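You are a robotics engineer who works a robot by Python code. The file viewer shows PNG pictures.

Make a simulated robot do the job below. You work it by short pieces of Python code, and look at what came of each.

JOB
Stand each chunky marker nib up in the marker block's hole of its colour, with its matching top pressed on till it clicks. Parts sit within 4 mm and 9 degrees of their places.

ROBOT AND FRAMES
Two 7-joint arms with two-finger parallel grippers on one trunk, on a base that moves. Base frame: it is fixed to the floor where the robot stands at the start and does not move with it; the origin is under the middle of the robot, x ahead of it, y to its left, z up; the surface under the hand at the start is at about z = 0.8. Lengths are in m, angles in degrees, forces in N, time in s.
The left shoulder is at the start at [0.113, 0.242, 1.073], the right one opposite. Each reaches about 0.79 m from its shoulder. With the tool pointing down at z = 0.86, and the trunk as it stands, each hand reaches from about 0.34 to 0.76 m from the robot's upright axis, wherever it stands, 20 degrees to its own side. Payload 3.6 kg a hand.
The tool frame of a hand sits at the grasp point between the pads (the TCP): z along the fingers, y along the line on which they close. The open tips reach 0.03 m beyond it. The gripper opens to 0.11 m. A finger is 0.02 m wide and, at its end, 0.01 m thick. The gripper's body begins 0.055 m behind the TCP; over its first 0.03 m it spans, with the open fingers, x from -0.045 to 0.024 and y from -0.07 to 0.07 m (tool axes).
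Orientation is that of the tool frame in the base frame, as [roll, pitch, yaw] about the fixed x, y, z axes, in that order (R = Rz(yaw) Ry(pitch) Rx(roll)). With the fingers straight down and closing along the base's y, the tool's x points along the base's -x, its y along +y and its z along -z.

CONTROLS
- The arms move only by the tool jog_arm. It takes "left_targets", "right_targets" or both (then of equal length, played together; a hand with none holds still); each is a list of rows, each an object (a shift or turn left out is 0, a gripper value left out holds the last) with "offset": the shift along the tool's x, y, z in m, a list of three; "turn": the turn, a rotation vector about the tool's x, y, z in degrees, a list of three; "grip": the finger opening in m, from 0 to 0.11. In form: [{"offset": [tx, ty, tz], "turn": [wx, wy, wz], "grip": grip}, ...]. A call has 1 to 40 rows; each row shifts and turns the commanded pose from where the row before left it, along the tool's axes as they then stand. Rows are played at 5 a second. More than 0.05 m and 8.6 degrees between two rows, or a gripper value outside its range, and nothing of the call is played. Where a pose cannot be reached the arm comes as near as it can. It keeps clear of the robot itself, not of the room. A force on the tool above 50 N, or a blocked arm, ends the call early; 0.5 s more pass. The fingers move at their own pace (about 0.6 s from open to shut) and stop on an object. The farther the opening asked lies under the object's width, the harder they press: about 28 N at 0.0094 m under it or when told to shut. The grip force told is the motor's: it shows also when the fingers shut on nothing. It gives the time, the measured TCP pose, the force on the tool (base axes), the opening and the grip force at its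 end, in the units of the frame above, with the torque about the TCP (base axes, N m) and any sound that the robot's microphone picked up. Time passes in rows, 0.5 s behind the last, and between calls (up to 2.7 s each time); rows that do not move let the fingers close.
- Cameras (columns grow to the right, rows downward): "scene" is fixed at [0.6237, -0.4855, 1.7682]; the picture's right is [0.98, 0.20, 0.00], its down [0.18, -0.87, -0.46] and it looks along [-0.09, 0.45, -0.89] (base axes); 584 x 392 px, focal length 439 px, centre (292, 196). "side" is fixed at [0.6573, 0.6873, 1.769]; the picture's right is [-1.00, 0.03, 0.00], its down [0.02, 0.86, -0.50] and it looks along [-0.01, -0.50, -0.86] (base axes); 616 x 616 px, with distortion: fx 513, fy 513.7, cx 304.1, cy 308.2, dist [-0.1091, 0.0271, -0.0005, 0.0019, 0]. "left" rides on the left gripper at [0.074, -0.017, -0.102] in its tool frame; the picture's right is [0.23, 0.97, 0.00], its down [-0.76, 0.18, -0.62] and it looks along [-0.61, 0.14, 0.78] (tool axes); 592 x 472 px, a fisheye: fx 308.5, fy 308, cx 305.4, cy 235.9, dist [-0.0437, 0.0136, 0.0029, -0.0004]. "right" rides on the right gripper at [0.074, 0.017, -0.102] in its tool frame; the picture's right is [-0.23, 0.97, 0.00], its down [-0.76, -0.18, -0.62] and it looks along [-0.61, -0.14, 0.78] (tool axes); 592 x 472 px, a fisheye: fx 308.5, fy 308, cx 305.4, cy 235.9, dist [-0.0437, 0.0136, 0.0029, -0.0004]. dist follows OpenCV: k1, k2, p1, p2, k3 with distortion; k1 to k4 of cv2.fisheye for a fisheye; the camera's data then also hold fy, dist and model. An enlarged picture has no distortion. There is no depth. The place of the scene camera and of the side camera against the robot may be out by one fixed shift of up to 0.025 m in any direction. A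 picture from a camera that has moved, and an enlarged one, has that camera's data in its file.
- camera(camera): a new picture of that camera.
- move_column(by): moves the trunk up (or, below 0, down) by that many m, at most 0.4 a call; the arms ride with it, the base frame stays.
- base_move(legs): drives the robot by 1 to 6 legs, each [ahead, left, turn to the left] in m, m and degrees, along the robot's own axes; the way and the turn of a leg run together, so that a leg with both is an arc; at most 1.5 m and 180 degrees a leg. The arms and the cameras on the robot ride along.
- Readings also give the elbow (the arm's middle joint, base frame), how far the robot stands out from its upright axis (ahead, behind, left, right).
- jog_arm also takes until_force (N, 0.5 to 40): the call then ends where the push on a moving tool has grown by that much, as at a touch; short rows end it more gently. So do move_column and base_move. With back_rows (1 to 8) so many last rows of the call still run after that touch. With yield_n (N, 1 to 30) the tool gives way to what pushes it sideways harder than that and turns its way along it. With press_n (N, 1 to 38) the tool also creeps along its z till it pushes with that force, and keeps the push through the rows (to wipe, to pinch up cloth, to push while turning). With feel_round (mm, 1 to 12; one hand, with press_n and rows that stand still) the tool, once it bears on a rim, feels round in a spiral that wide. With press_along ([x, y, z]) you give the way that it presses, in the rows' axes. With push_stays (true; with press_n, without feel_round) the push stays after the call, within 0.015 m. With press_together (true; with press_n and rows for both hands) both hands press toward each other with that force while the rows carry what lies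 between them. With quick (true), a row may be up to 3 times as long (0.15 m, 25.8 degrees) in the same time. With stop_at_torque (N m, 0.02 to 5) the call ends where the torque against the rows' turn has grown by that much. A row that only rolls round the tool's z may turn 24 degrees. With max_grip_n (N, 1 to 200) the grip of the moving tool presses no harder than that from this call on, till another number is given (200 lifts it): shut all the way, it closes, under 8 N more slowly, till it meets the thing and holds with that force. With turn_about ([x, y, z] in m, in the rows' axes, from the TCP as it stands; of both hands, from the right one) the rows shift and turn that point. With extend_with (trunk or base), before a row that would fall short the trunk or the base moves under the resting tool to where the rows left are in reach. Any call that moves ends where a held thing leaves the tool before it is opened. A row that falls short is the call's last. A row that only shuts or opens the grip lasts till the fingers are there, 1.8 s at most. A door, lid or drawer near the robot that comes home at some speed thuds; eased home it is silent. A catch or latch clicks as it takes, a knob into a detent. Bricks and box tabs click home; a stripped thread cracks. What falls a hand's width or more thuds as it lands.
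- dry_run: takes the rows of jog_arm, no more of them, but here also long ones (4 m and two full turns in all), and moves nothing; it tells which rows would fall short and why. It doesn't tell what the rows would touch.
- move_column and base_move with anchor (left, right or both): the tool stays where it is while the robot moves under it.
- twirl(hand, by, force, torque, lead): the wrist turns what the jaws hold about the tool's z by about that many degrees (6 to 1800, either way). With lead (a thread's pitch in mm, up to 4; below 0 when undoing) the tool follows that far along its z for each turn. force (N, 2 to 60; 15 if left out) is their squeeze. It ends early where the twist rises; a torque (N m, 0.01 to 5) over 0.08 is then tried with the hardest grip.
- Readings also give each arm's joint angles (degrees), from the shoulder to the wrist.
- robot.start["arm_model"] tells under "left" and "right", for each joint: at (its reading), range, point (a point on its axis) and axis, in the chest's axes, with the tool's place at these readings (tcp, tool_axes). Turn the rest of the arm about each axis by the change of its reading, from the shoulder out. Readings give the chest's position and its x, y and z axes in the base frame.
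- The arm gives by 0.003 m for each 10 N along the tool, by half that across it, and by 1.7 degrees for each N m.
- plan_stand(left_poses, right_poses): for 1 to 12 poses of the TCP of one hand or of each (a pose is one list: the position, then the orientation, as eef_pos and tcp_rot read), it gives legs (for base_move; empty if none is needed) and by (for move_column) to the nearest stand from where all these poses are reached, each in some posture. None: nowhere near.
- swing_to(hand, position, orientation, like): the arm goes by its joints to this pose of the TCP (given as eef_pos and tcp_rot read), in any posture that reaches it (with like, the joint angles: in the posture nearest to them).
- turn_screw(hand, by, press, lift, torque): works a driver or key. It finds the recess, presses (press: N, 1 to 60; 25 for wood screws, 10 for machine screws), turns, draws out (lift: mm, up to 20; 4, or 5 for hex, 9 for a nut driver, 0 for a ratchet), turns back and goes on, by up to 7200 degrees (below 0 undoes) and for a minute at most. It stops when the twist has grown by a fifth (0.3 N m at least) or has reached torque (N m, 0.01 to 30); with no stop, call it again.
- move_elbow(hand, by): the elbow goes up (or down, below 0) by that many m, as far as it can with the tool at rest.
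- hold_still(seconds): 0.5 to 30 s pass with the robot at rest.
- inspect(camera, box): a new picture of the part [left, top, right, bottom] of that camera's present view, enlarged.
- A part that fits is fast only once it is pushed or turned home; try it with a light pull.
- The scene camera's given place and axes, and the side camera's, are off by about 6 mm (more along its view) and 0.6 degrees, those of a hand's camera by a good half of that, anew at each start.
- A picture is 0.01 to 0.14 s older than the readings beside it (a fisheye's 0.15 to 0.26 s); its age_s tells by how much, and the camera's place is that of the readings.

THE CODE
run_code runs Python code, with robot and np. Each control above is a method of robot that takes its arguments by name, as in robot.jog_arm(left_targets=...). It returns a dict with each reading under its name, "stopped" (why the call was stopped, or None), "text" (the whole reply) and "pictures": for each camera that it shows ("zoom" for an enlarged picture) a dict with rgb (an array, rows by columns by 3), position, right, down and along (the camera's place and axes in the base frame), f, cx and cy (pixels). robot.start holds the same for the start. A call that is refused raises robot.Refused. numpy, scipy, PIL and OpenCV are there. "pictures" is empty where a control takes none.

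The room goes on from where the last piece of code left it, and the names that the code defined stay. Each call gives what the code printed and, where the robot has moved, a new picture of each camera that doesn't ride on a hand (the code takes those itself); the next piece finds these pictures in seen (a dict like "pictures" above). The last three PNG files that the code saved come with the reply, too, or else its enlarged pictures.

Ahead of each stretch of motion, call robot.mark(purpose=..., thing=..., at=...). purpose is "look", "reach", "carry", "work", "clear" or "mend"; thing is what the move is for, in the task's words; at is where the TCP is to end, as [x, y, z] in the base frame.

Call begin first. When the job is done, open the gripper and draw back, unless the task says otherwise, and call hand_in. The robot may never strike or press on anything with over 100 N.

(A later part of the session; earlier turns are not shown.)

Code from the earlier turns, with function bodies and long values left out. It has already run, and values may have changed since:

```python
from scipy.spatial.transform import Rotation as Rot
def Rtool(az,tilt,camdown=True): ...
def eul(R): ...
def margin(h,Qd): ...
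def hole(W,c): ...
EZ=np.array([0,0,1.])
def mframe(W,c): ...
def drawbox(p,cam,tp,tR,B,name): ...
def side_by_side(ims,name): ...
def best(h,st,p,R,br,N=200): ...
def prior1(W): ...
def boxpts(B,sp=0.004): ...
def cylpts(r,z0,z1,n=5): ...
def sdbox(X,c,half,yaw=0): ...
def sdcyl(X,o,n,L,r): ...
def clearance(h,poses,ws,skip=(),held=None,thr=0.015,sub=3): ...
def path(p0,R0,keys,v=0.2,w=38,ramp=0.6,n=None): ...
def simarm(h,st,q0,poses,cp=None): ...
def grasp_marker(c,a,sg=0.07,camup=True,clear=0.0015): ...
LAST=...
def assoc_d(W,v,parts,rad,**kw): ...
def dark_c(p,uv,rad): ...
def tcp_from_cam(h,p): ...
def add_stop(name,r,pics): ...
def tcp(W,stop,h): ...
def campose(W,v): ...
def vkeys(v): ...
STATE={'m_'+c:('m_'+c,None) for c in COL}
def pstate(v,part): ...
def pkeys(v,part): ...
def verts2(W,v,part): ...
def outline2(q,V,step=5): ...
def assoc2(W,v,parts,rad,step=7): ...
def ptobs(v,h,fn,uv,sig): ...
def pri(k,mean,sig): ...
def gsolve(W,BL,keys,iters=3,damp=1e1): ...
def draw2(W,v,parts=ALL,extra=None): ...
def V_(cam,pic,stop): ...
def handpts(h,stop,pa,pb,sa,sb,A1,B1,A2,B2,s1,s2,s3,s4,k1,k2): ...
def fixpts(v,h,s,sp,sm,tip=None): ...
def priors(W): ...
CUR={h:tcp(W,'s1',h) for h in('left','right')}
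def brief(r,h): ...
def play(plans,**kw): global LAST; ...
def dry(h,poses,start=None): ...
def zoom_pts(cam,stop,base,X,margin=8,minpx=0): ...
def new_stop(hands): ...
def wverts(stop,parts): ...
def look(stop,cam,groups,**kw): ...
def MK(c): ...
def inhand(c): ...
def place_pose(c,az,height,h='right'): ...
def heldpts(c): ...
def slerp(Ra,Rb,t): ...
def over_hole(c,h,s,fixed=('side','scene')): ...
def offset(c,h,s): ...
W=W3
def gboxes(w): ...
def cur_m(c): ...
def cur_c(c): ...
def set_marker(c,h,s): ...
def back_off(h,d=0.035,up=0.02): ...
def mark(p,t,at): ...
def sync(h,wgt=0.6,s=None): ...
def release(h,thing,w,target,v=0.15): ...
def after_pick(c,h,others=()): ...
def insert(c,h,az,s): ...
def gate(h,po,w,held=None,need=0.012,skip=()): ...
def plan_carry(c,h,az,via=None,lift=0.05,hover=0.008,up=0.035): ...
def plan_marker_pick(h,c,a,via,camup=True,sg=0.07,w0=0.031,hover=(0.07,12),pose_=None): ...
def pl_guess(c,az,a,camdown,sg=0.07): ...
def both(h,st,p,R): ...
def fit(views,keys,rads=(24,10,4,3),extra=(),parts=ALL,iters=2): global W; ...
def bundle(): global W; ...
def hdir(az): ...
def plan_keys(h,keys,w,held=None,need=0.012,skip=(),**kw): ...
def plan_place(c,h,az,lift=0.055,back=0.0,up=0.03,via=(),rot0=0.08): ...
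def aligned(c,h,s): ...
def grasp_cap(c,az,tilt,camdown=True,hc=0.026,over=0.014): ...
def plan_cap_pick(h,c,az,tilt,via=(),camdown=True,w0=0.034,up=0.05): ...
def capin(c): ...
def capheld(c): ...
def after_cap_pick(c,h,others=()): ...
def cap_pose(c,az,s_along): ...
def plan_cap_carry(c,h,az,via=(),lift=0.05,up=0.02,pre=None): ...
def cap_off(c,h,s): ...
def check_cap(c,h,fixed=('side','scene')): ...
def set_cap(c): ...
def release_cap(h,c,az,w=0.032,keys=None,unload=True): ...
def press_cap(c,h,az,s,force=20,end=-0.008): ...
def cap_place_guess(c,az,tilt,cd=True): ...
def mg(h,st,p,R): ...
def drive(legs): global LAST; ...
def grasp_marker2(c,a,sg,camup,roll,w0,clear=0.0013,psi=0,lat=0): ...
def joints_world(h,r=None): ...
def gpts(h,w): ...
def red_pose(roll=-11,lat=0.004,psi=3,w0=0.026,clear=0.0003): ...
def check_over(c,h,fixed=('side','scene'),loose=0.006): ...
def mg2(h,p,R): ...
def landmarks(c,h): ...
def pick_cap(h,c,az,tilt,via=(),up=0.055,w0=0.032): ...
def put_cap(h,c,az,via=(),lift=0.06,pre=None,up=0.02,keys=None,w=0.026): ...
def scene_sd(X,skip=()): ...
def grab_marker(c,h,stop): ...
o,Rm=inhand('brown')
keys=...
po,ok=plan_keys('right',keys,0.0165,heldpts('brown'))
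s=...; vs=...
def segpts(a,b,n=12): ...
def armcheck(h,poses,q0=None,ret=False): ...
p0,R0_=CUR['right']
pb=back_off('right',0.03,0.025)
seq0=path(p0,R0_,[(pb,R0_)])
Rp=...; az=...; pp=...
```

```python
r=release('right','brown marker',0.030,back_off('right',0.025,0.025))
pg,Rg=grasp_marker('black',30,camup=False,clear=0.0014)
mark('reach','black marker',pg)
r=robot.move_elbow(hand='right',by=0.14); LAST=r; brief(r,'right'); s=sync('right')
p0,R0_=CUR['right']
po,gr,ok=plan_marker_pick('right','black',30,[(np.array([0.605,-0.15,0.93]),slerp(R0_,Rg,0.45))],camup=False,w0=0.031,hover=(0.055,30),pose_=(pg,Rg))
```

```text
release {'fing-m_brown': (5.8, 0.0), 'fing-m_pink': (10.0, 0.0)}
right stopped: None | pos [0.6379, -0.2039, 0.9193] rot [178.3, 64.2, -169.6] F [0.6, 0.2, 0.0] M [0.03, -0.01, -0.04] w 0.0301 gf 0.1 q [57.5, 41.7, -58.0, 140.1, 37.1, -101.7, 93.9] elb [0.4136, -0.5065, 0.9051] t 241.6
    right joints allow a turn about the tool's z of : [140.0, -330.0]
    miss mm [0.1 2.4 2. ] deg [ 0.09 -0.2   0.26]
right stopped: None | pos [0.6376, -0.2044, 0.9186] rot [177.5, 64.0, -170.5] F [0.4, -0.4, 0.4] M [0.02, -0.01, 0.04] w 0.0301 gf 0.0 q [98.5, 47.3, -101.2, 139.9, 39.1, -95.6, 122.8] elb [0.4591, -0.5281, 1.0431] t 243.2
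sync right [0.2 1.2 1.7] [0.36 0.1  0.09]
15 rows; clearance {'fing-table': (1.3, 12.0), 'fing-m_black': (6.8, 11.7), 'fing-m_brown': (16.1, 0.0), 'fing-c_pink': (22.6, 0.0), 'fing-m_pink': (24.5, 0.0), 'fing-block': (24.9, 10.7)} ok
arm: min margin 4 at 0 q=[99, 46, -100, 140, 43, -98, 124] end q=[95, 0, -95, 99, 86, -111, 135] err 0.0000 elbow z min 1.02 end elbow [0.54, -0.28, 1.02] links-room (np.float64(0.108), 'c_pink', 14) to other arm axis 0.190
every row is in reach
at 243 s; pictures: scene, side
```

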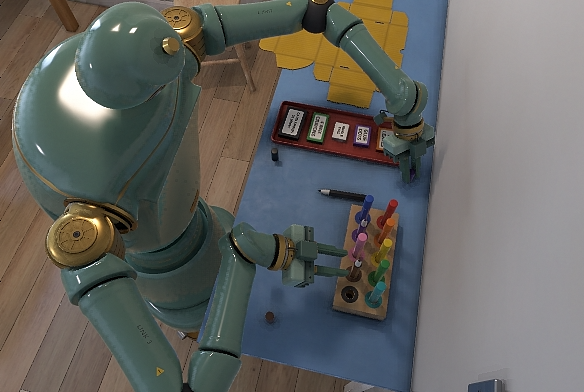

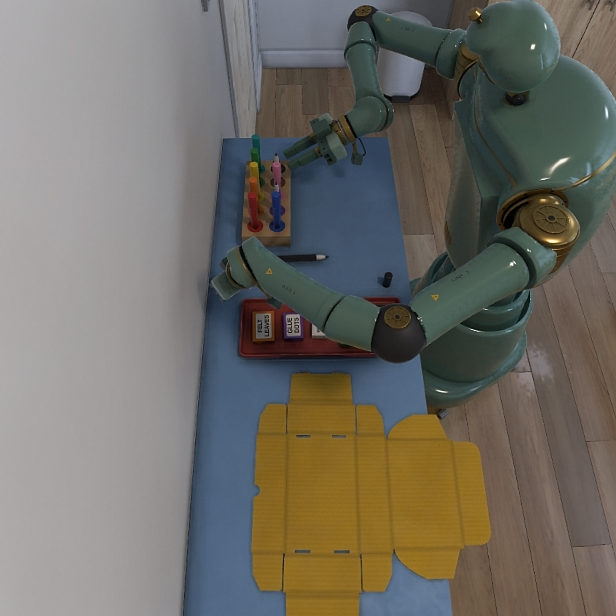

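```python
if ok:
    r=play({'right':(po,gr)}); s,vs=after_pick('black','right',[[('block',0)]]); sync('right',s=s)
    p0,R0_=CUR['right']; CAND={}
    for az in (90,100,110):
        pp,Rp=place_pose('black',az,0.008); print('az',az)
        keys=[(p0+np.array([-0.025,0,0.06]),slerp(R0_,Rp,0.05),dict(v=0.12)),(np.array([0.575,-0.16,0.95]),slerp(R0_,Rp,0.5)),(np.array([0.62,-0.29,0.96]),slerp(R0_,Rp,0.85)),(pp-0.025*hdir(az)+0.025*EZ,Rp,dict(v=0.12)),(pp,Rp,dict(v=0.06))]
        CAND[az]=plan_keys('right',keys,0.0165,heldpts('black')); print('seated',clearance('right',[(pp-0.036*EZ,Rp)],0.028,thr=0.03))
```

```text
right stopped: None | pos [0.6128, 0.0068, 0.8322] rot [179.7, 29.9, -178.2] F [0.5, -0.1, 0.3] M [-0.02, -0.01, 0.02] w 0.0165 gf 28.0 q [96.9, -0.6, -96.7, 98.7, 86.3, -108.9, 135.0] elb [0.5417, -0.2849, 1.028] t 246.7
    right joints allow a turn about the tool's z of : [40.0, -300.0]
    miss mm [1.6 0.1 0.2] deg [ 0.26  0.11 -0.13]
fit: n 288 median px 0.52 {'d_s75_right': [-0.1, 0.0, -0.3, 0.7, 0.2, -0.1]}
in hand: butt [-0.0603  0.0009  0.0635] moved mm [ 0.1  0.9 -1. ] axis [ 0.863 -0.011 -0.505] hex x [-0.01 -1.   -0.  ]
sync right [-0.2 -0.4  0.6] [ 0.18  0.11 -0.07]
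az 90
25 rows; clearance {'held-table': (2.7, 0.0), 'fing-table': (5.4, 0.0), 'held-block': (7.8, 24.0), 'held-m_blue': (19.9, 5.7), 'fing-c_teal': (20.6, 23.7), 'fing-m_teal': (21.4, 24.0)} ok
arm: min margin 10 at 19 q=[83, 58, -63, 91, 154, -84, 136] end q=[77, 53, -58, 89, 150, -82, 138] err 0.0000 elbow z min 0.99 end elbow [0.43, -0.55, 0.99] links-room (np.float64(0.096), 'wall', 21) to other arm axis 0.194
every row is in reach
seated {'fing-m_teal': (15.2, 0.0), 'fing-c_teal': (17.7, 0.0)}
az 100
24 rows; clearance {'held-table': (2.8, 0.0), 'fing-table': (5.6, 0.0), 'held-block': (7.8, 23.0), 'fing-c_teal': (17.3, 23.0), 'held-m_blue': (20.5, 5.3), 'fing-m_teal': (20.6, 23.0)} ok
arm: min margin 3 at 18 q=[85, 52, -61, 82, 161, -100, 136] end q=[76, 45, -51, 79, 155, -101, 140] err 0.0000 elbow z min 0.98 end elbow [0.45, -0.52, 0.98] links-room (np.float64(0.061), 'wall', 20) to other arm axis 0.194
every row is in reach
seated {'fing-c_teal': (12.2, 0.0), 'fing-m_teal': (12.3, 0.0), 'fing-m_brown': (29.4, 0.0)}
az 110
24 rows; clearance {'held-table': (2.8, 0.0), 'fing-table': (5.5, 0.0), 'held-block': (7.8, 23.0), 'fing-c_teal': (13.3, 23.0), 'fing-m_teal': (16.6, 23.0), 'held-m_blue': (21.0, 5.3)} ok
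arm: min margin 0 at 16 q=[88, 52, -64, 86, 164, -110, 133] end q=[74, 34, -38, 68, 159, -127, 149] err 0.0073 elbow z min 0.96 end elbow [0.48, -0.48, 0.96] links-room (np.float64(0.028), 'wall', 20) to other arm axis 0.194
every row is in reach
seated {'fing-c_teal': (7.8, 0.0), 'fing-m_teal': (7.9, 0.0), 'fing-m_brown': (26.9, 0.0)}
at 247 s; pictures: scene, side, a.png
```

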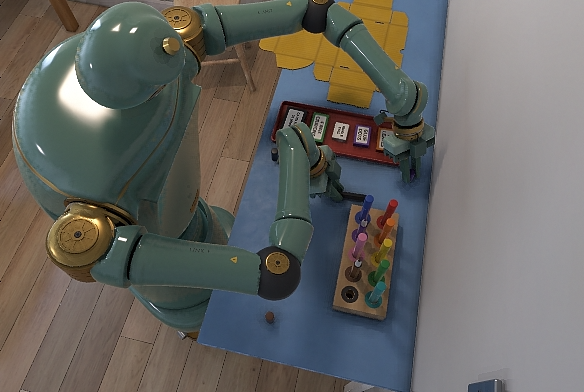

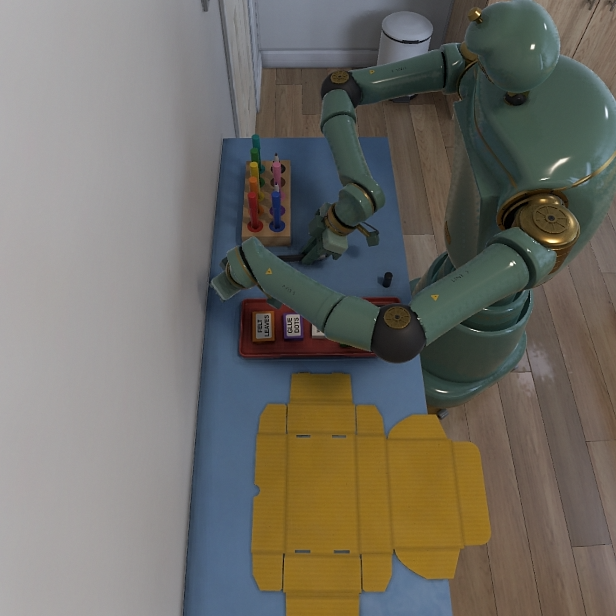

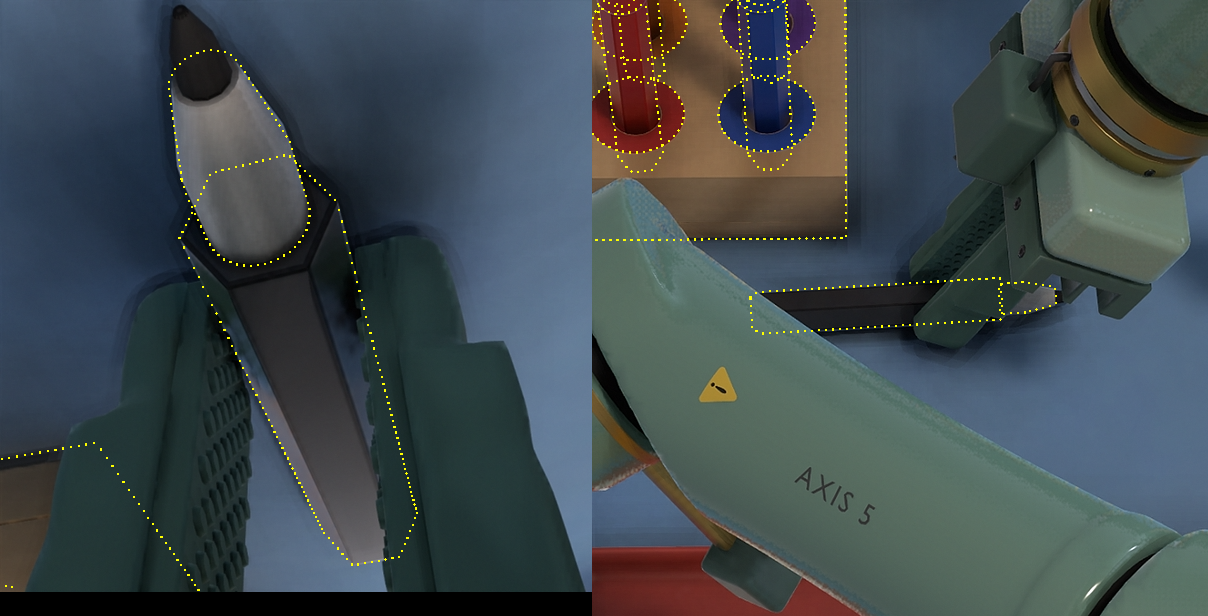

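```python
az=82; pp,Rp=place_pose('black',az,0.008)
keys=[(p0+np.array([-0.035,0,0.06]),slerp(R0_,Rp,0.05),dict(v=0.12)),(np.array([0.57,-0.16,0.95]),slerp(R0_,Rp,0.5)),(np.array([0.62,-0.29,0.96]),slerp(R0_,Rp,0.85)),(pp-0.025*hdir(az)+0.025*EZ,Rp,dict(v=0.12)),(pp,Rp,dict(v=0.06))]
po,ok=plan_keys('right',keys,0.0165,heldpts('black'))
if ok:
    mark('carry','black marker',pp-0.036*EZ); play({'right':(po,None)}); s,vs=check_over('black','right',loose=0.012)
```

```text
26 rows; clearance {'held-table': (2.2, 0.0), 'fing-table': (4.9, 0.0), 'held-block': (7.8, 25.0), 'fing-c_teal': (20.1, 25.0), 'fing-m_teal': (22.2, 25.0)} ok
arm: min margin 16 at 20 q=[83, 62, -64, 98, 148, -72, 139] end q=[79, 58, -63, 96, 144, -68, 139] err 0.0000 elbow z min 1.01 end elbow [0.41, -0.57, 1.01] links-room (np.float64(0.111), 'c_pink', 0) to other arm axis 0.195
every row is in reach
right stopped: None | pos [0.6831, -0.2636, 0.9314] rot [-179.1, -59.3, 80.9] F [-0.8, -0.5, -0.5] M [0.02, -0.02, 0.02] w 0.0165 gf 27.8 q [79.0, 57.8, -62.8, 96.4, 143.5, -68.2, 140.3] elb [0.4105, -0.5686, 1.006] t 252.2
    right joints allow a turn about the tool's z of : [50.0, -360.0]
    miss mm [ 0.4  1.  -0.2] deg [-0.39 -0.1   0.04]
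fit: n 757 median px 0.34 {'d_s76_right': [-0.3, -0.8, 0.1, -0.7, 0.2, 0.3]}
butt - hole mm [-0.2 -1.2  7.9] lean deg [0.3  0.63]
at 252 s; pictures: scene, side, a.png
```

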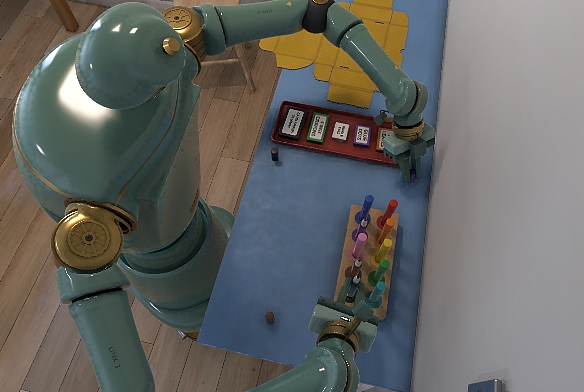

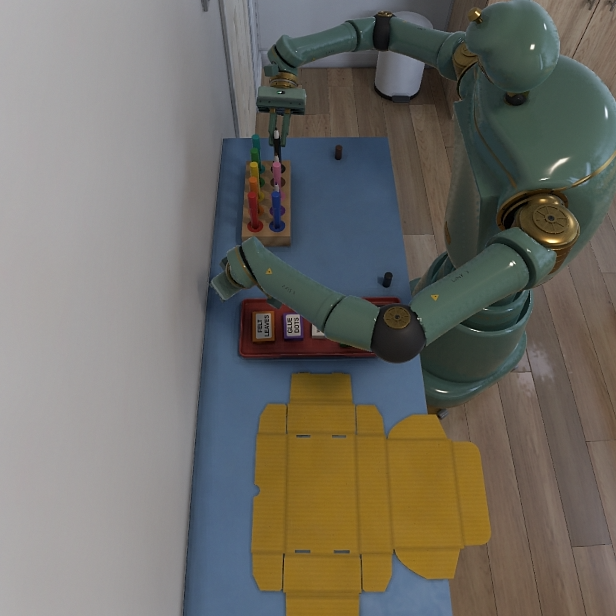

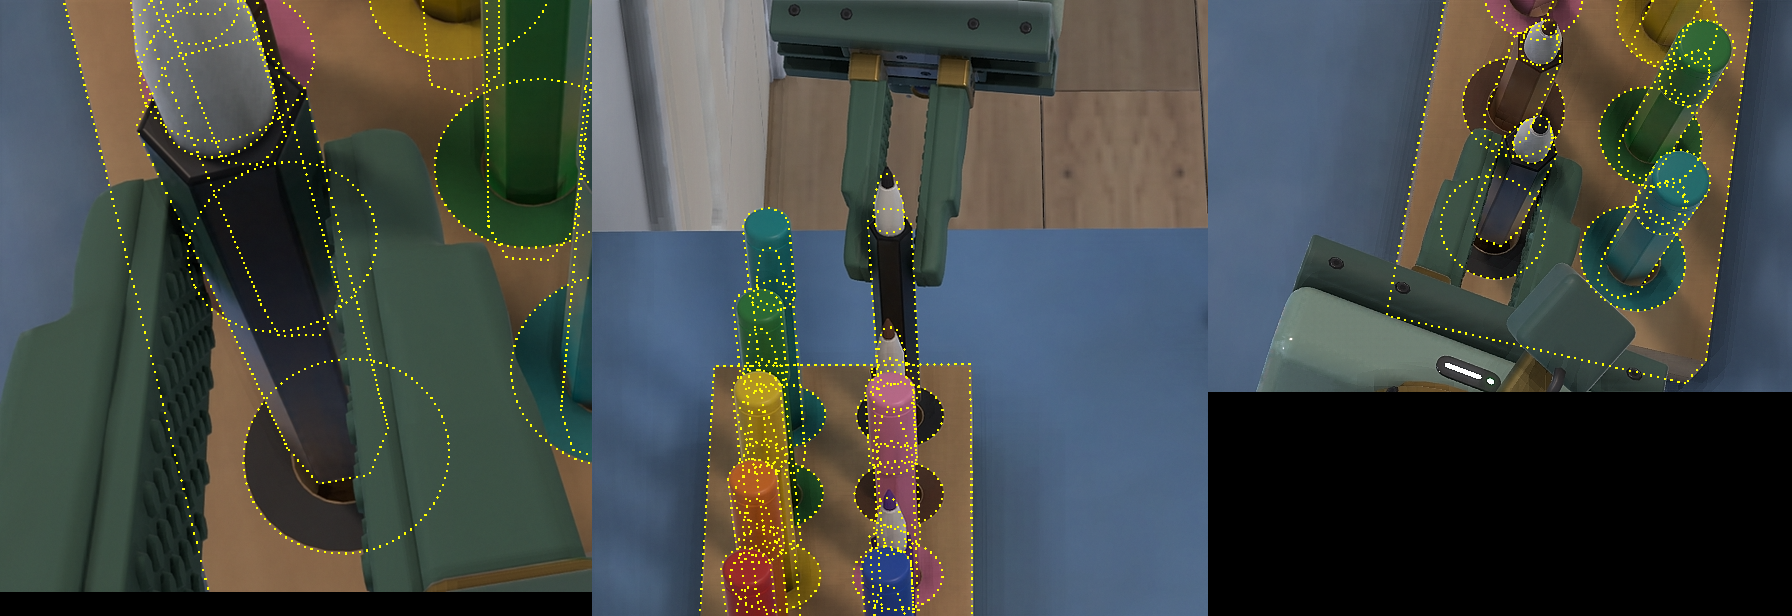

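```python
if aligned('black','right',s):
    s,d=insert('black','right',az,s)
    if d>0.025:
        set_marker('black','right',s)
        r=release('right','black marker',0.030,back_off('right',0.035,0.02)); s=sync('right'); p0,R0_=CUR['right']
        for azc,t in ((0,0),(-15,0),(10,3)):
            print(azc,t); po,gr,ok=plan_cap_pick('right','brown',azc,t,w0=0.032,up=0.06)
            R=Rtool(azc,t); p=hole(W,'brown')+EZ*(0.067+0.026)-R[:,2]*0.016; print('  seated',clearance('right',[(p,R)],0.026,thr=0.012,skip=('m_brown',)),mg2('right',p+0.05*EZ,R))
```

```text
right stopped: stopped in row 11 (right hand): the force on the tool changed by as much as was asked; the commanded pose now lies on the row's line, as far along as the tool got | pos [0.6841, -0.2652, 0.8962] rot [-179.4, -60.4, 81.3] F [0.6, -1.2, 2.5] M [-0.1, -0.09, -0.05] w 0.0165 gf 28.2 q [74.0, 56.9, -62.4, 94.8, 142.9, -65.5, 134.3] elb [0.4044, -0.5641, 0.9874] t 255.0
    right joints allow a turn about the tool's z of : [50.0, -360.0]
    stopped in row 11 (right hand) : the force on the tool changed by as much as was asked; the commanded pose now lies on the row's line, as far along as the tool got
    miss mm [ 1.4 -0.2  4.8] deg [ 0.48 -0.02 -0.04]
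depth mm 27.2
fit: n 1100 median px 0.49 {'d_s77_right': [-0.4, 0.2, -0.1, 0.4, 1.6, 0.8]}
butt - hole mm [  0.7   0.8 -27.3] lean deg [ 0.06 -0.48]
release {'fing-m_black': (6.2, 0.0)}
right stopped: None | pos [0.6785, -0.2979, 0.9154] rot [-179.4, -60.3, 81.1] F [-0.6, 0.2, 0.5] M [-0.03, 0.01, -0.01] w 0.0301 gf 0.1 q [74.6, 61.1, -60.5, 94.2, 148.3, -70.7, 133.8] elb [0.3878, -0.5747, 1.0026] t 256.5
    right joints allow a turn about the tool's z of : [50.0, -360.0]
    miss mm [ 0.6  1.7 -0.1] deg [ 0.38 -0.01 -0.24]
sync right [ 0.6  0.8 -0.6] [ 0.4  -0.03 -0.09]
0 0
23 rows; clearance {'fing-c_brown': (7.0, 19.3), 'fing-table': (12.0, 22.0), 'fing-m_black': (20.6, 2.7)} ok
arm: min margin 12 at 18 q=[85, 61, -67, 132, 129, -124, 113] end q=[77, 60, -67, 131, 119, -120, 109] err 0.0000 elbow z min 1.00 end elbow [0.4, -0.57, 1.0] links-room (np.float64(0.125), 'wall', 3) to other arm axis 0.415
every row is in reach
  seated {'fing-c_pink': (8.7, 0.0)} 21
-15 0
21 rows; clearance {'fing-c_brown': (7.0, 17.3), 'fing-table': (12.0, 20.0), 'fing-m_black': (21.5, 2.3)} ok
arm: min margin 12 at 16 q=[88, 61, -71, 132, 128, -122, 127] end q=[80, 61, -71, 131, 118, -117, 123] err 0.0000 elbow z min 1.00 end elbow [0.4, -0.58, 1.01] links-room (np.float64(0.127), 'wall', 0) to other arm axis 0.415
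every row is in reach
  seated {'fing-c_pink': (7.4, 0.0)} 20
10 3
24 rows; clearance {'fing-c_brown': (7.0, 21.3), 'fing-table': (11.5, 23.0), 'fing-m_black': (20.2, 2.7)} ok
arm: min margin 10 at 19 q=[82, 61, -64, 134, 126, -124, 103] end q=[73, 61, -64, 134, 116, -120, 99] err 0.0000 elbow z min 1.00 end elbow [0.39, -0.58, 1.0] links-room (np.float64(0.124), 'wall', 3) to other arm axis 0.415
every row is in reach
  seated {'fing-c_pink': (8.4, 0.0)} 24
at 256 s; pictures: scene, side, b.png
```

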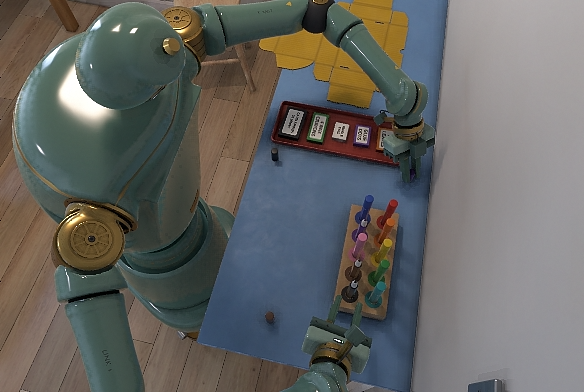

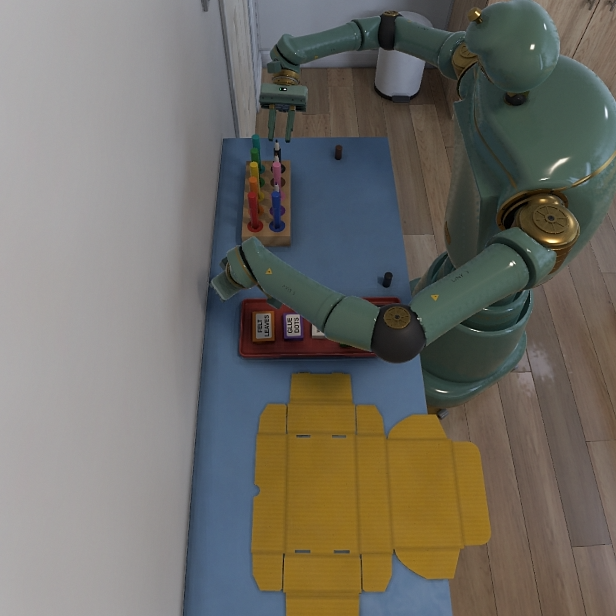

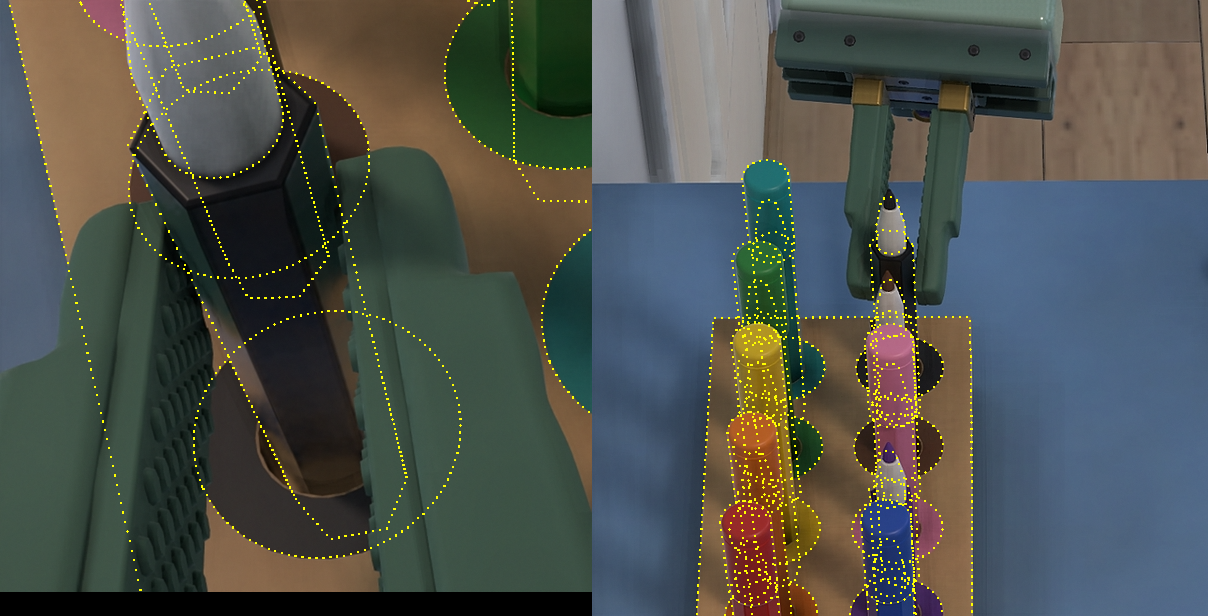

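```python
if pick_cap('right','brown',0,0,up=0.06):
    put_cap('right','brown',35,pre=0.05,up=0.022)
```

```text
23 rows; clearance {'fing-c_brown': (7.0, 19.3), 'fing-table': (12.0, 22.0), 'fing-m_black': (20.6, 2.7)} ok
arm: min margin 12 at 18 q=[85, 61, -67, 132, 129, -124, 113] end q=[77, 60, -67, 131, 119, -120, 109] err 0.0000 elbow z min 1.00 end elbow [0.4, -0.57, 1.0] links-room (np.float64(0.125), 'wall', 3) to other arm axis 0.415
every row is in reach
right stopped: None | pos [0.5309, -0.3191, 0.8429] rot [180.0, -0.2, 179.9] F [-0.8, -0.1, 0.5] M [-0.01, 0.0, 0.01] w 0.0171 gf 28.2 q [79.9, 60.5, -70.6, 131.2, 119.1, -118.1, 108.4] elb [0.4008, -0.573, 1.0098] t 262.0
    right joints allow a turn about the tool's z of : [70.0, -300.0]
    miss mm [0.1 0.4 1.3] deg [ 0.   0.2 -0.1]
fit: n 190 median px 0.52 {'d_s79_right': [-0.1, 0.0, -0.2, -0.8, 0.4, 0.3]}
cap in hand [-0.0007 -0.0001  0.0432] moved mm [-1.   0.4 -0.4] tilt deg [-0.1  0.1]
sync right [0.3 0.6 1.3] [-0.1   0.18 -0.06]
seated {}
26 rows; clearance {'held-m_brown': (6.6, 25.0), 'held-table': (7.0, 0.0), 'fing-m_brown': (19.1, 25.0), 'fing-table': (20.1, 0.0), 'fing-c_pink': (20.4, 25.0), 'fing-c_green': (23.7, 25.0)} ok
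arm: min margin 0 at 17 q=[159, 20, -146, 104, 160, -70, 172] end q=[153, 5, -147, 84, 164, -73, 172] err 0.0783 elbow z min 1.01 end elbow [0.46, -0.33, 1.29] links-room (np.float64(0.101), 'wall', 24) to other arm axis 0.308
right hand would fall short: row 19, 20, 21, 23 (row 19: joint 3, 5, 7 at its end (1 is at the shoulder); short by 0.006 m and 6.0 degrees; another posture of the arm reaches the last pose; with extend_with the robot looks for a place from which the rows are in reach)
CARRY NOT RUN
at 262 s; pictures: scene, side, a.png
```

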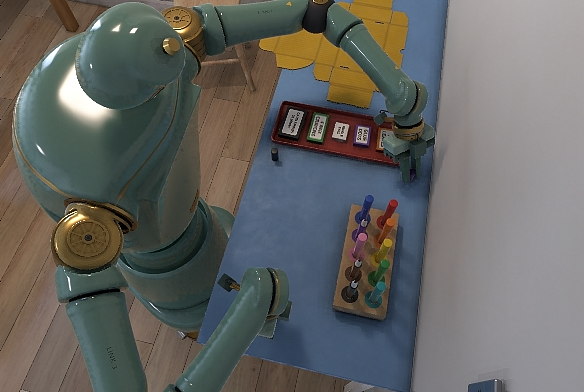

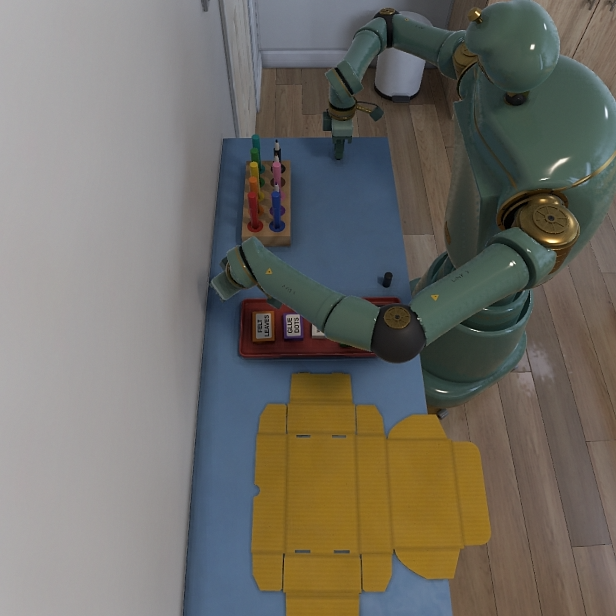

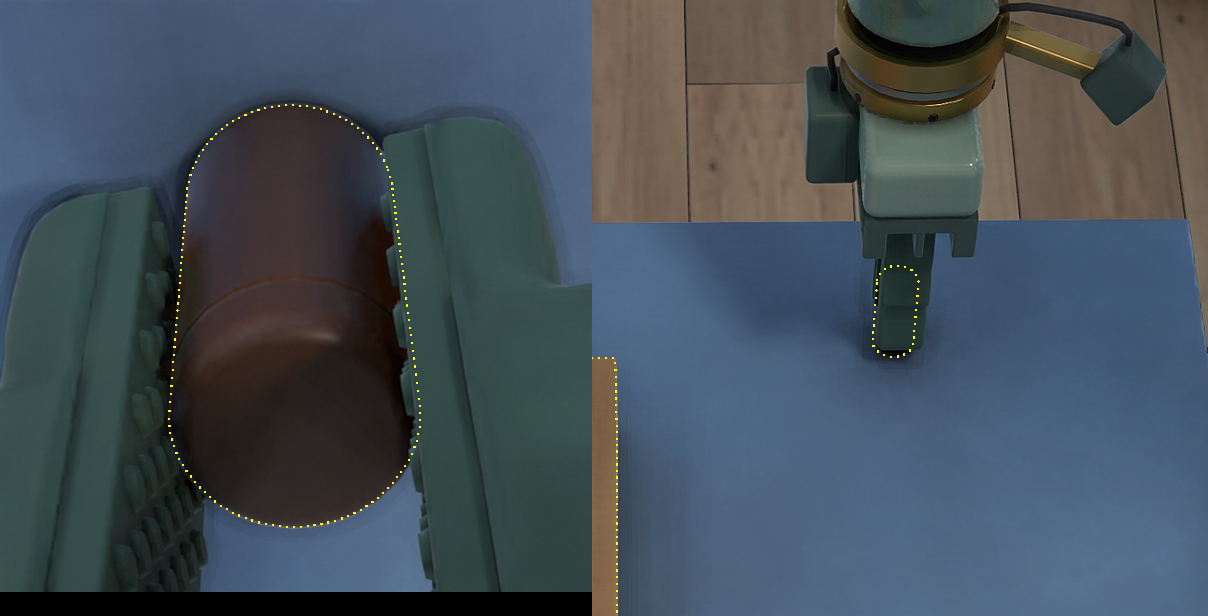

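```python
def cap_pose(c,az,s_along):
    o,Rc=capin(c); n=Rc[:,2]; e=np.array([-1.,0,0]); f=e-n*(n@e); f/=np.linalg.norm(f); fw=hdir(az)
    R=np.stack([fw,np.cross(EZ,fw),EZ],1)@np.stack([f,np.cross(n,f),n]); om,Rm=cur_m(c)
    return om+Rm[:,2]*(0.0948+s_along)-R@o,R
print(eul(cap_pose('brown',35,0)[1]),eul(CUR['right'][1]))
put_cap('right','brown',35,pre=0.05,up=0.022)
```

```text
[np.float64(179.98284229712874), np.float64(-0.06713904071010088), np.float64(-145.0)] [np.float64(-179.93958140489752), np.float64(-0.10640608652270864), np.float64(179.96376053335226)]
seated {'fing-c_pink': (10.1, 0.0)}
14 rows; clearance {'held-table': (6.3, 0.0), 'held-m_brown': (6.6, 13.0), 'fing-m_brown': (19.1, 13.0), 'fing-c_pink': (19.2, 13.0), 'fing-table': (19.5, 0.0)} ok
arm: min margin 12 at 1 q=[85, 61, -71, 132, 125, -121, 111] end q=[106, 25, -74, 86, 141, -136, 77] err 0.0000 elbow z min 1.01 end elbow [0.53, -0.42, 1.09] links-room (np.float64(0.098), 'wall', 12) to other arm axis 0.334
every row is in reach
right stopped: None | pos [0.6859, -0.1958, 0.9867] rot [179.9, 0.3, -145.0] F [-0.1, 0.2, 0.6] M [-0.02, -0.01, 0.0] w 0.0171 gf 27.7 q [106.0, 24.9, -72.3, 85.7, 142.0, -138.0, 78.7] elb [0.5277, -0.4235, 1.0874] t 265.1
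    right joints allow a turn about the tool's z of : [140.0, -270.0]
    miss mm [-0.2  0.1  1.3] deg [ 0.28 -0.25  0.  ]
fit: n 1333 median px 0.25 {'d_s80_right': [-0.1, 0.1, 0.1, -0.2, 0.3, 0.6]}
rim above shoulder mm 37.8 off axis mm [-1.5 -1.1] marker lean deg [0.5 0.3] top lean [-0.2 -0.2]
rim above shoulder mm 37.8 off axis mm [-1.5 -1.1] marker lean deg [0.5 0.3] top lean [-0.2 -0.2]
right stopped: None | pos [0.6869, -0.1936, 0.9483] rot [-179.7, 0.0, -144.9] F [0.2, -1.3, 19.1] M [-0.11, -0.01, -0.01] w 0.0171 gf 27.6 q [100.7, 24.8, -71.7, 87.1, 135.2, -135.0, 76.6] elb [0.5276, -0.4223, 1.0605] t 268.2
    right joints allow a turn about the tool's z of : [150.0, -270.0]
    heard : snap
    miss mm [-0.2  1.7  6.9] deg [-0.25 -0.22  0.1 ]
fit: n 399 median px 0.38 {'d_s81_right': [0.1, -0.9, 0.2, -0.9, 0.1, -0.5]}
rim above shoulder mm -0.9 off axis mm [-0.4  0.8] marker lean deg [0.5 0.3] top lean [-0.2  0.3]
snapped True
5 rows; clearance {'fing-c_brown': (3.9, 1.7), 'fing-m_brown': (7.0, 1.3), 'fing-c_pink': (9.0, 0.0), 'fing-m_black': (12.7, 1.7), 'fing-m_pink': (14.1, 0.0), 'fing-c_green': (21.8, 0.0)} ok
right stopped: None | pos [0.6814, -0.1995, 0.9991] rot [-179.9, -0.2, -145.0] F [0.6, -0.3, -0.2] M [0.02, 0.0, 0.01] w 0.026 gf 0.2 q [108.2, 25.4, -73.5, 85.9, 144.9, -138.8, 79.6] elb [0.5236, -0.4232, 1.0986] t 270.3
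    right joints allow a turn about the tool's z of : [140.0, -270.0]
    miss mm [ 0.8  0.3 -1.8] deg [-0.2   0.05  0.  ]
sync right [ 0.6  0.7 -2.5] [-0.22  0.17  0.07]
at 270 s; pictures: scene, side, a.png, b.png
```

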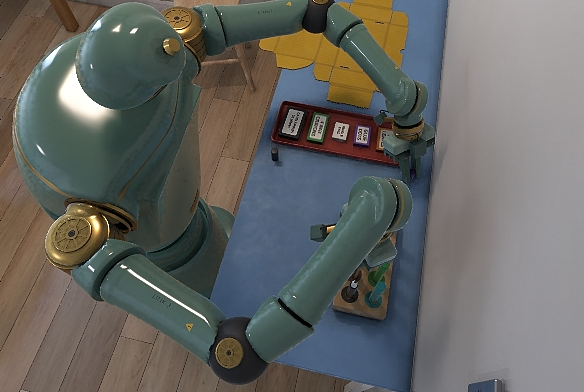

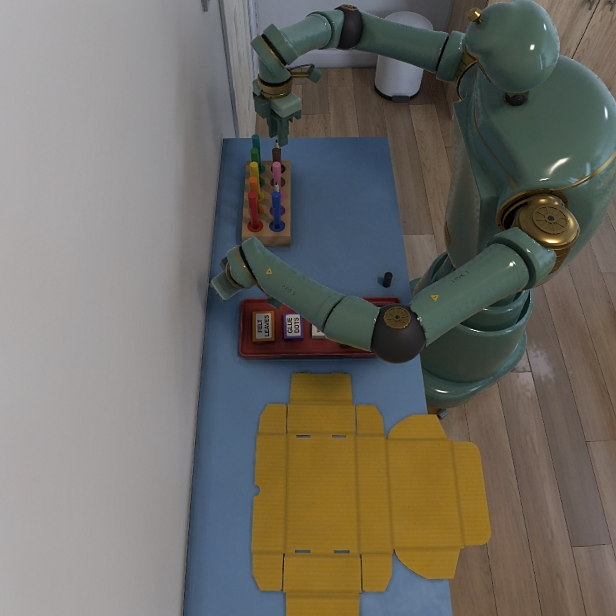

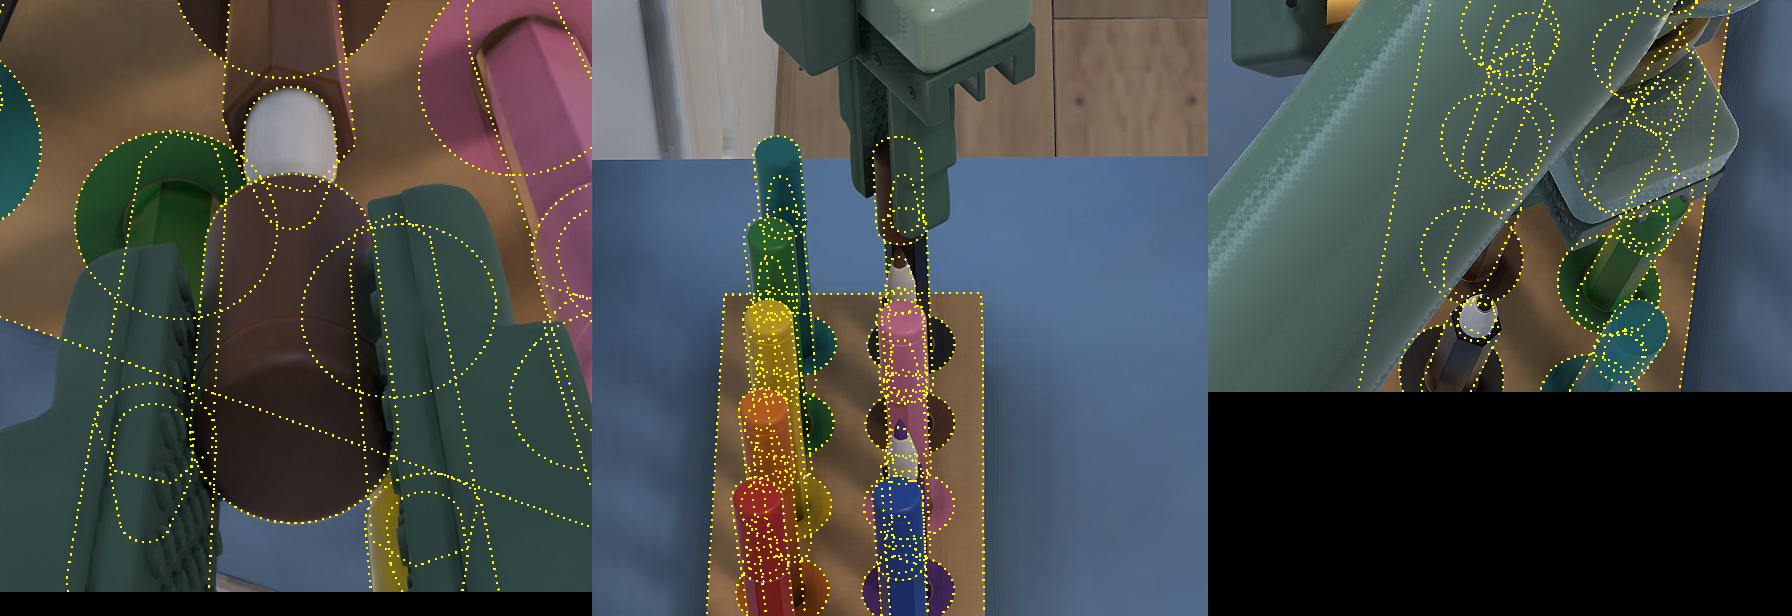

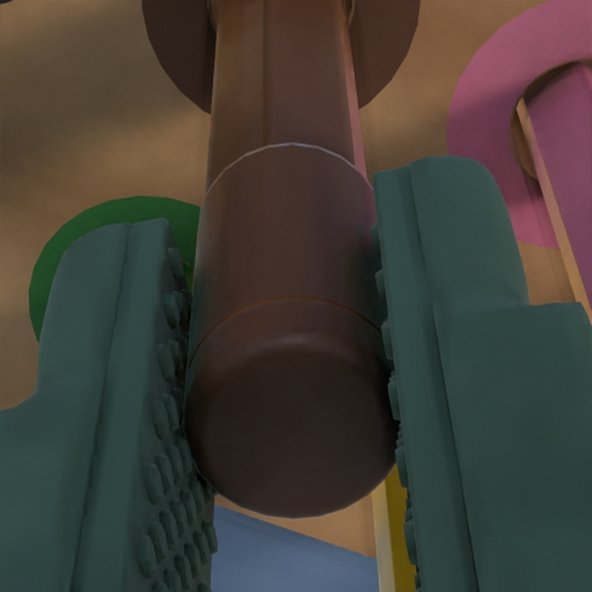

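```python
p0,R0_=CUR['right']
if pick_cap('right','black',85,22,via=[(p0+np.array([-0.06,0.03,0.0]),slerp(R0_,Rtool(85,22),0.2))],up=0.06):
    put_cap('right','black',72,pre=0.13,up=0.025,w=0.03,keys=[(np.array([0.58,-0.40,1.02]),Rtool(55,15))])
```

```text
18 rows; clearance {'fing-c_black': (7.0, 15.3), 'fing-table': (9.2, 17.0), 'fing-tray': (23.9, 15.3)} ok
arm: min margin 17 at 12 q=[79, -6, -74, 113, 102, -118, 64] end q=[72, -4, -78, 112, 92, -114, 58] err 0.0000 elbow z min 0.91 end elbow [0.49, -0.26, 0.91] links-room (np.float64(0.059), 'table', 17) to other arm axis 0.239
every row is in reach
right stopped: None | pos [0.4479, 0.0738, 0.8412] rot [-179.9, 22.1, -95.0] F [0.1, 0.1, 0.5] M [-0.01, 0.03, 0.0] w 0.0167 gf 28.3 q [66.3, -6.1, -73.8, 111.5, 91.8, -121.6, 58.0] elb [0.4762, -0.2536, 0.8903] t 274.7
    right joints allow a turn about the tool's z of : [110.0, -230.0]
    miss mm [1.2 2.3 0.7] deg [ 0.09 -0.1  -0.04]
fit: n 84 median px 0.46 {'d_s83_right': [-0.0, 0.1, -0.0, 0.0, 0.0, 0.0]}
cap in hand [ 0.0113 -0.0001  0.0394] moved mm [-0.1 -0.8 -0.4] tilt deg [-0.1 -0. ]
sync right [0.7 1.6 0.3] [ 0.04 -0.15  0.  ]
seated {'fing-c_teal': (11.6, 0.0)}
20 rows; clearance {'held-m_black': (6.6, 19.0), 'held-table': (7.1, 0.0), 'fing-m_black': (15.2, 19.0), 'fing-table': (16.2, 0.0), 'held-c_brown': (17.9, 14.7), 'fing-c_teal': (22.8, 19.0), 'fing-tray': (23.4, 0.0), 'fing-c_brown': (24.2, 19.0)} ok
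arm: min margin 16 at 2 q=[76, -7, -72, 113, 102, -123, 65] end q=[84, 36, -44, 98, 130, -130, 29] err 0.0000 elbow z min 0.90 end elbow [0.49, -0.48, 1.0] links-room (np.float64(0.042), 'table', 0) to other arm axis 0.242
every row is in reach
right stopped: None | pos [0.6832, -0.2447, 0.9835] rot [180.0, 22.1, -107.9] F [-0.3, 0.2, 0.3] M [-0.01, -0.02, -0.01] w 0.0167 gf 27.4 q [81.7, 33.6, -39.3, 98.1, 131.8, -136.2, 33.1] elb [0.4897, -0.4745, 0.9889] t 279.1
    right joints allow a turn about the tool's z of : [160.0, -220.0]
    miss mm [-1.5 -0.1  0.5] deg [-0.01  0.12  0.15]
fit: n 1410 median px 0.22 {'d_s84_right': [0.3, 0.2, -0.5, -0.3, 0.1, 0.3]}
rim above shoulder mm 36.1 off axis mm [-2.  -2.2] marker lean deg [0.3 0.8] top lean [ 0.2 -0. ]
rim above shoulder mm 36.1 off axis mm [-2.  -2.2] marker lean deg [0.3 0.8] top lean [ 0.2 -0. ]
right stopped: stopped in row 14 (right hand): the force on the tool changed by as much as was asked; the commanded pose now lies on the row's line, as far along as the tool got | pos [0.6858, -0.244, 0.948] rot [-179.8, 22.4, -108.2] F [-1.1, -1.3, 3.3] M [-0.02, 0.13, -0.01] w 0.0167 gf 27.9 q [75.1, 32.2, -36.5, 99.4, 125.3, -134.7, 29.8] elb [0.4818, -0.4686, 0.9611] t 282.9
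    right joints allow a turn about the tool's z of : [160.0, -220.0]
    heard : snap
    stopped in row 14 (right hand) : the force on the tool changed by as much as was asked; the commanded pose now lies on the row's line, as far along as the tool got
    miss mm [ 0.8 -0.7  9. ] deg [ 0.22 -0.16 -0.23]
fit: n 455 median px 0.19 {'d_s85_right': [-0.6, -0.3, -0.8, -1.1, 1.6, 0.4]}
rim above shoulder mm 0.4 off axis mm [ 0.2 -0.9] marker lean deg [0.3 0.8] top lean [-0.1 -0.1]
snapped True
11 rows; clearance {'fing-c_black': (5.8, 0.0), 'fing-m_black': (9.0, 0.0), 'fing-c_teal': (11.2, 0.0), 'fing-m_teal': (14.7, 1.0), 'fing-c_brown': (17.0, 0.0), 'fing-m_brown': (20.3, 0.0)} ok
right stopped: None | pos [0.5805, -0.4003, 1.0206] rot [-179.7, 15.1, -125.1] F [-0.5, 1.0, -0.4] M [-0.01, 0.04, -0.01] w 0.0301 gf 0.1 q [84.8, 68.6, -39.7, 117.0, 149.9, -134.6, 43.7] elb [0.3624, -0.5989, 1.0523] t 286.1
    right joints allow a turn about the tool's z of : [140.0, -230.0]
    miss mm [ 0.5 -0.3  0.6] deg [-0.08 -0.29 -0.18]
sync right [-0.2 -0.4  0.5] [-0.1  -0.31 -0.18]
at 286 s; pictures: scene, side, a.png, b.png
```

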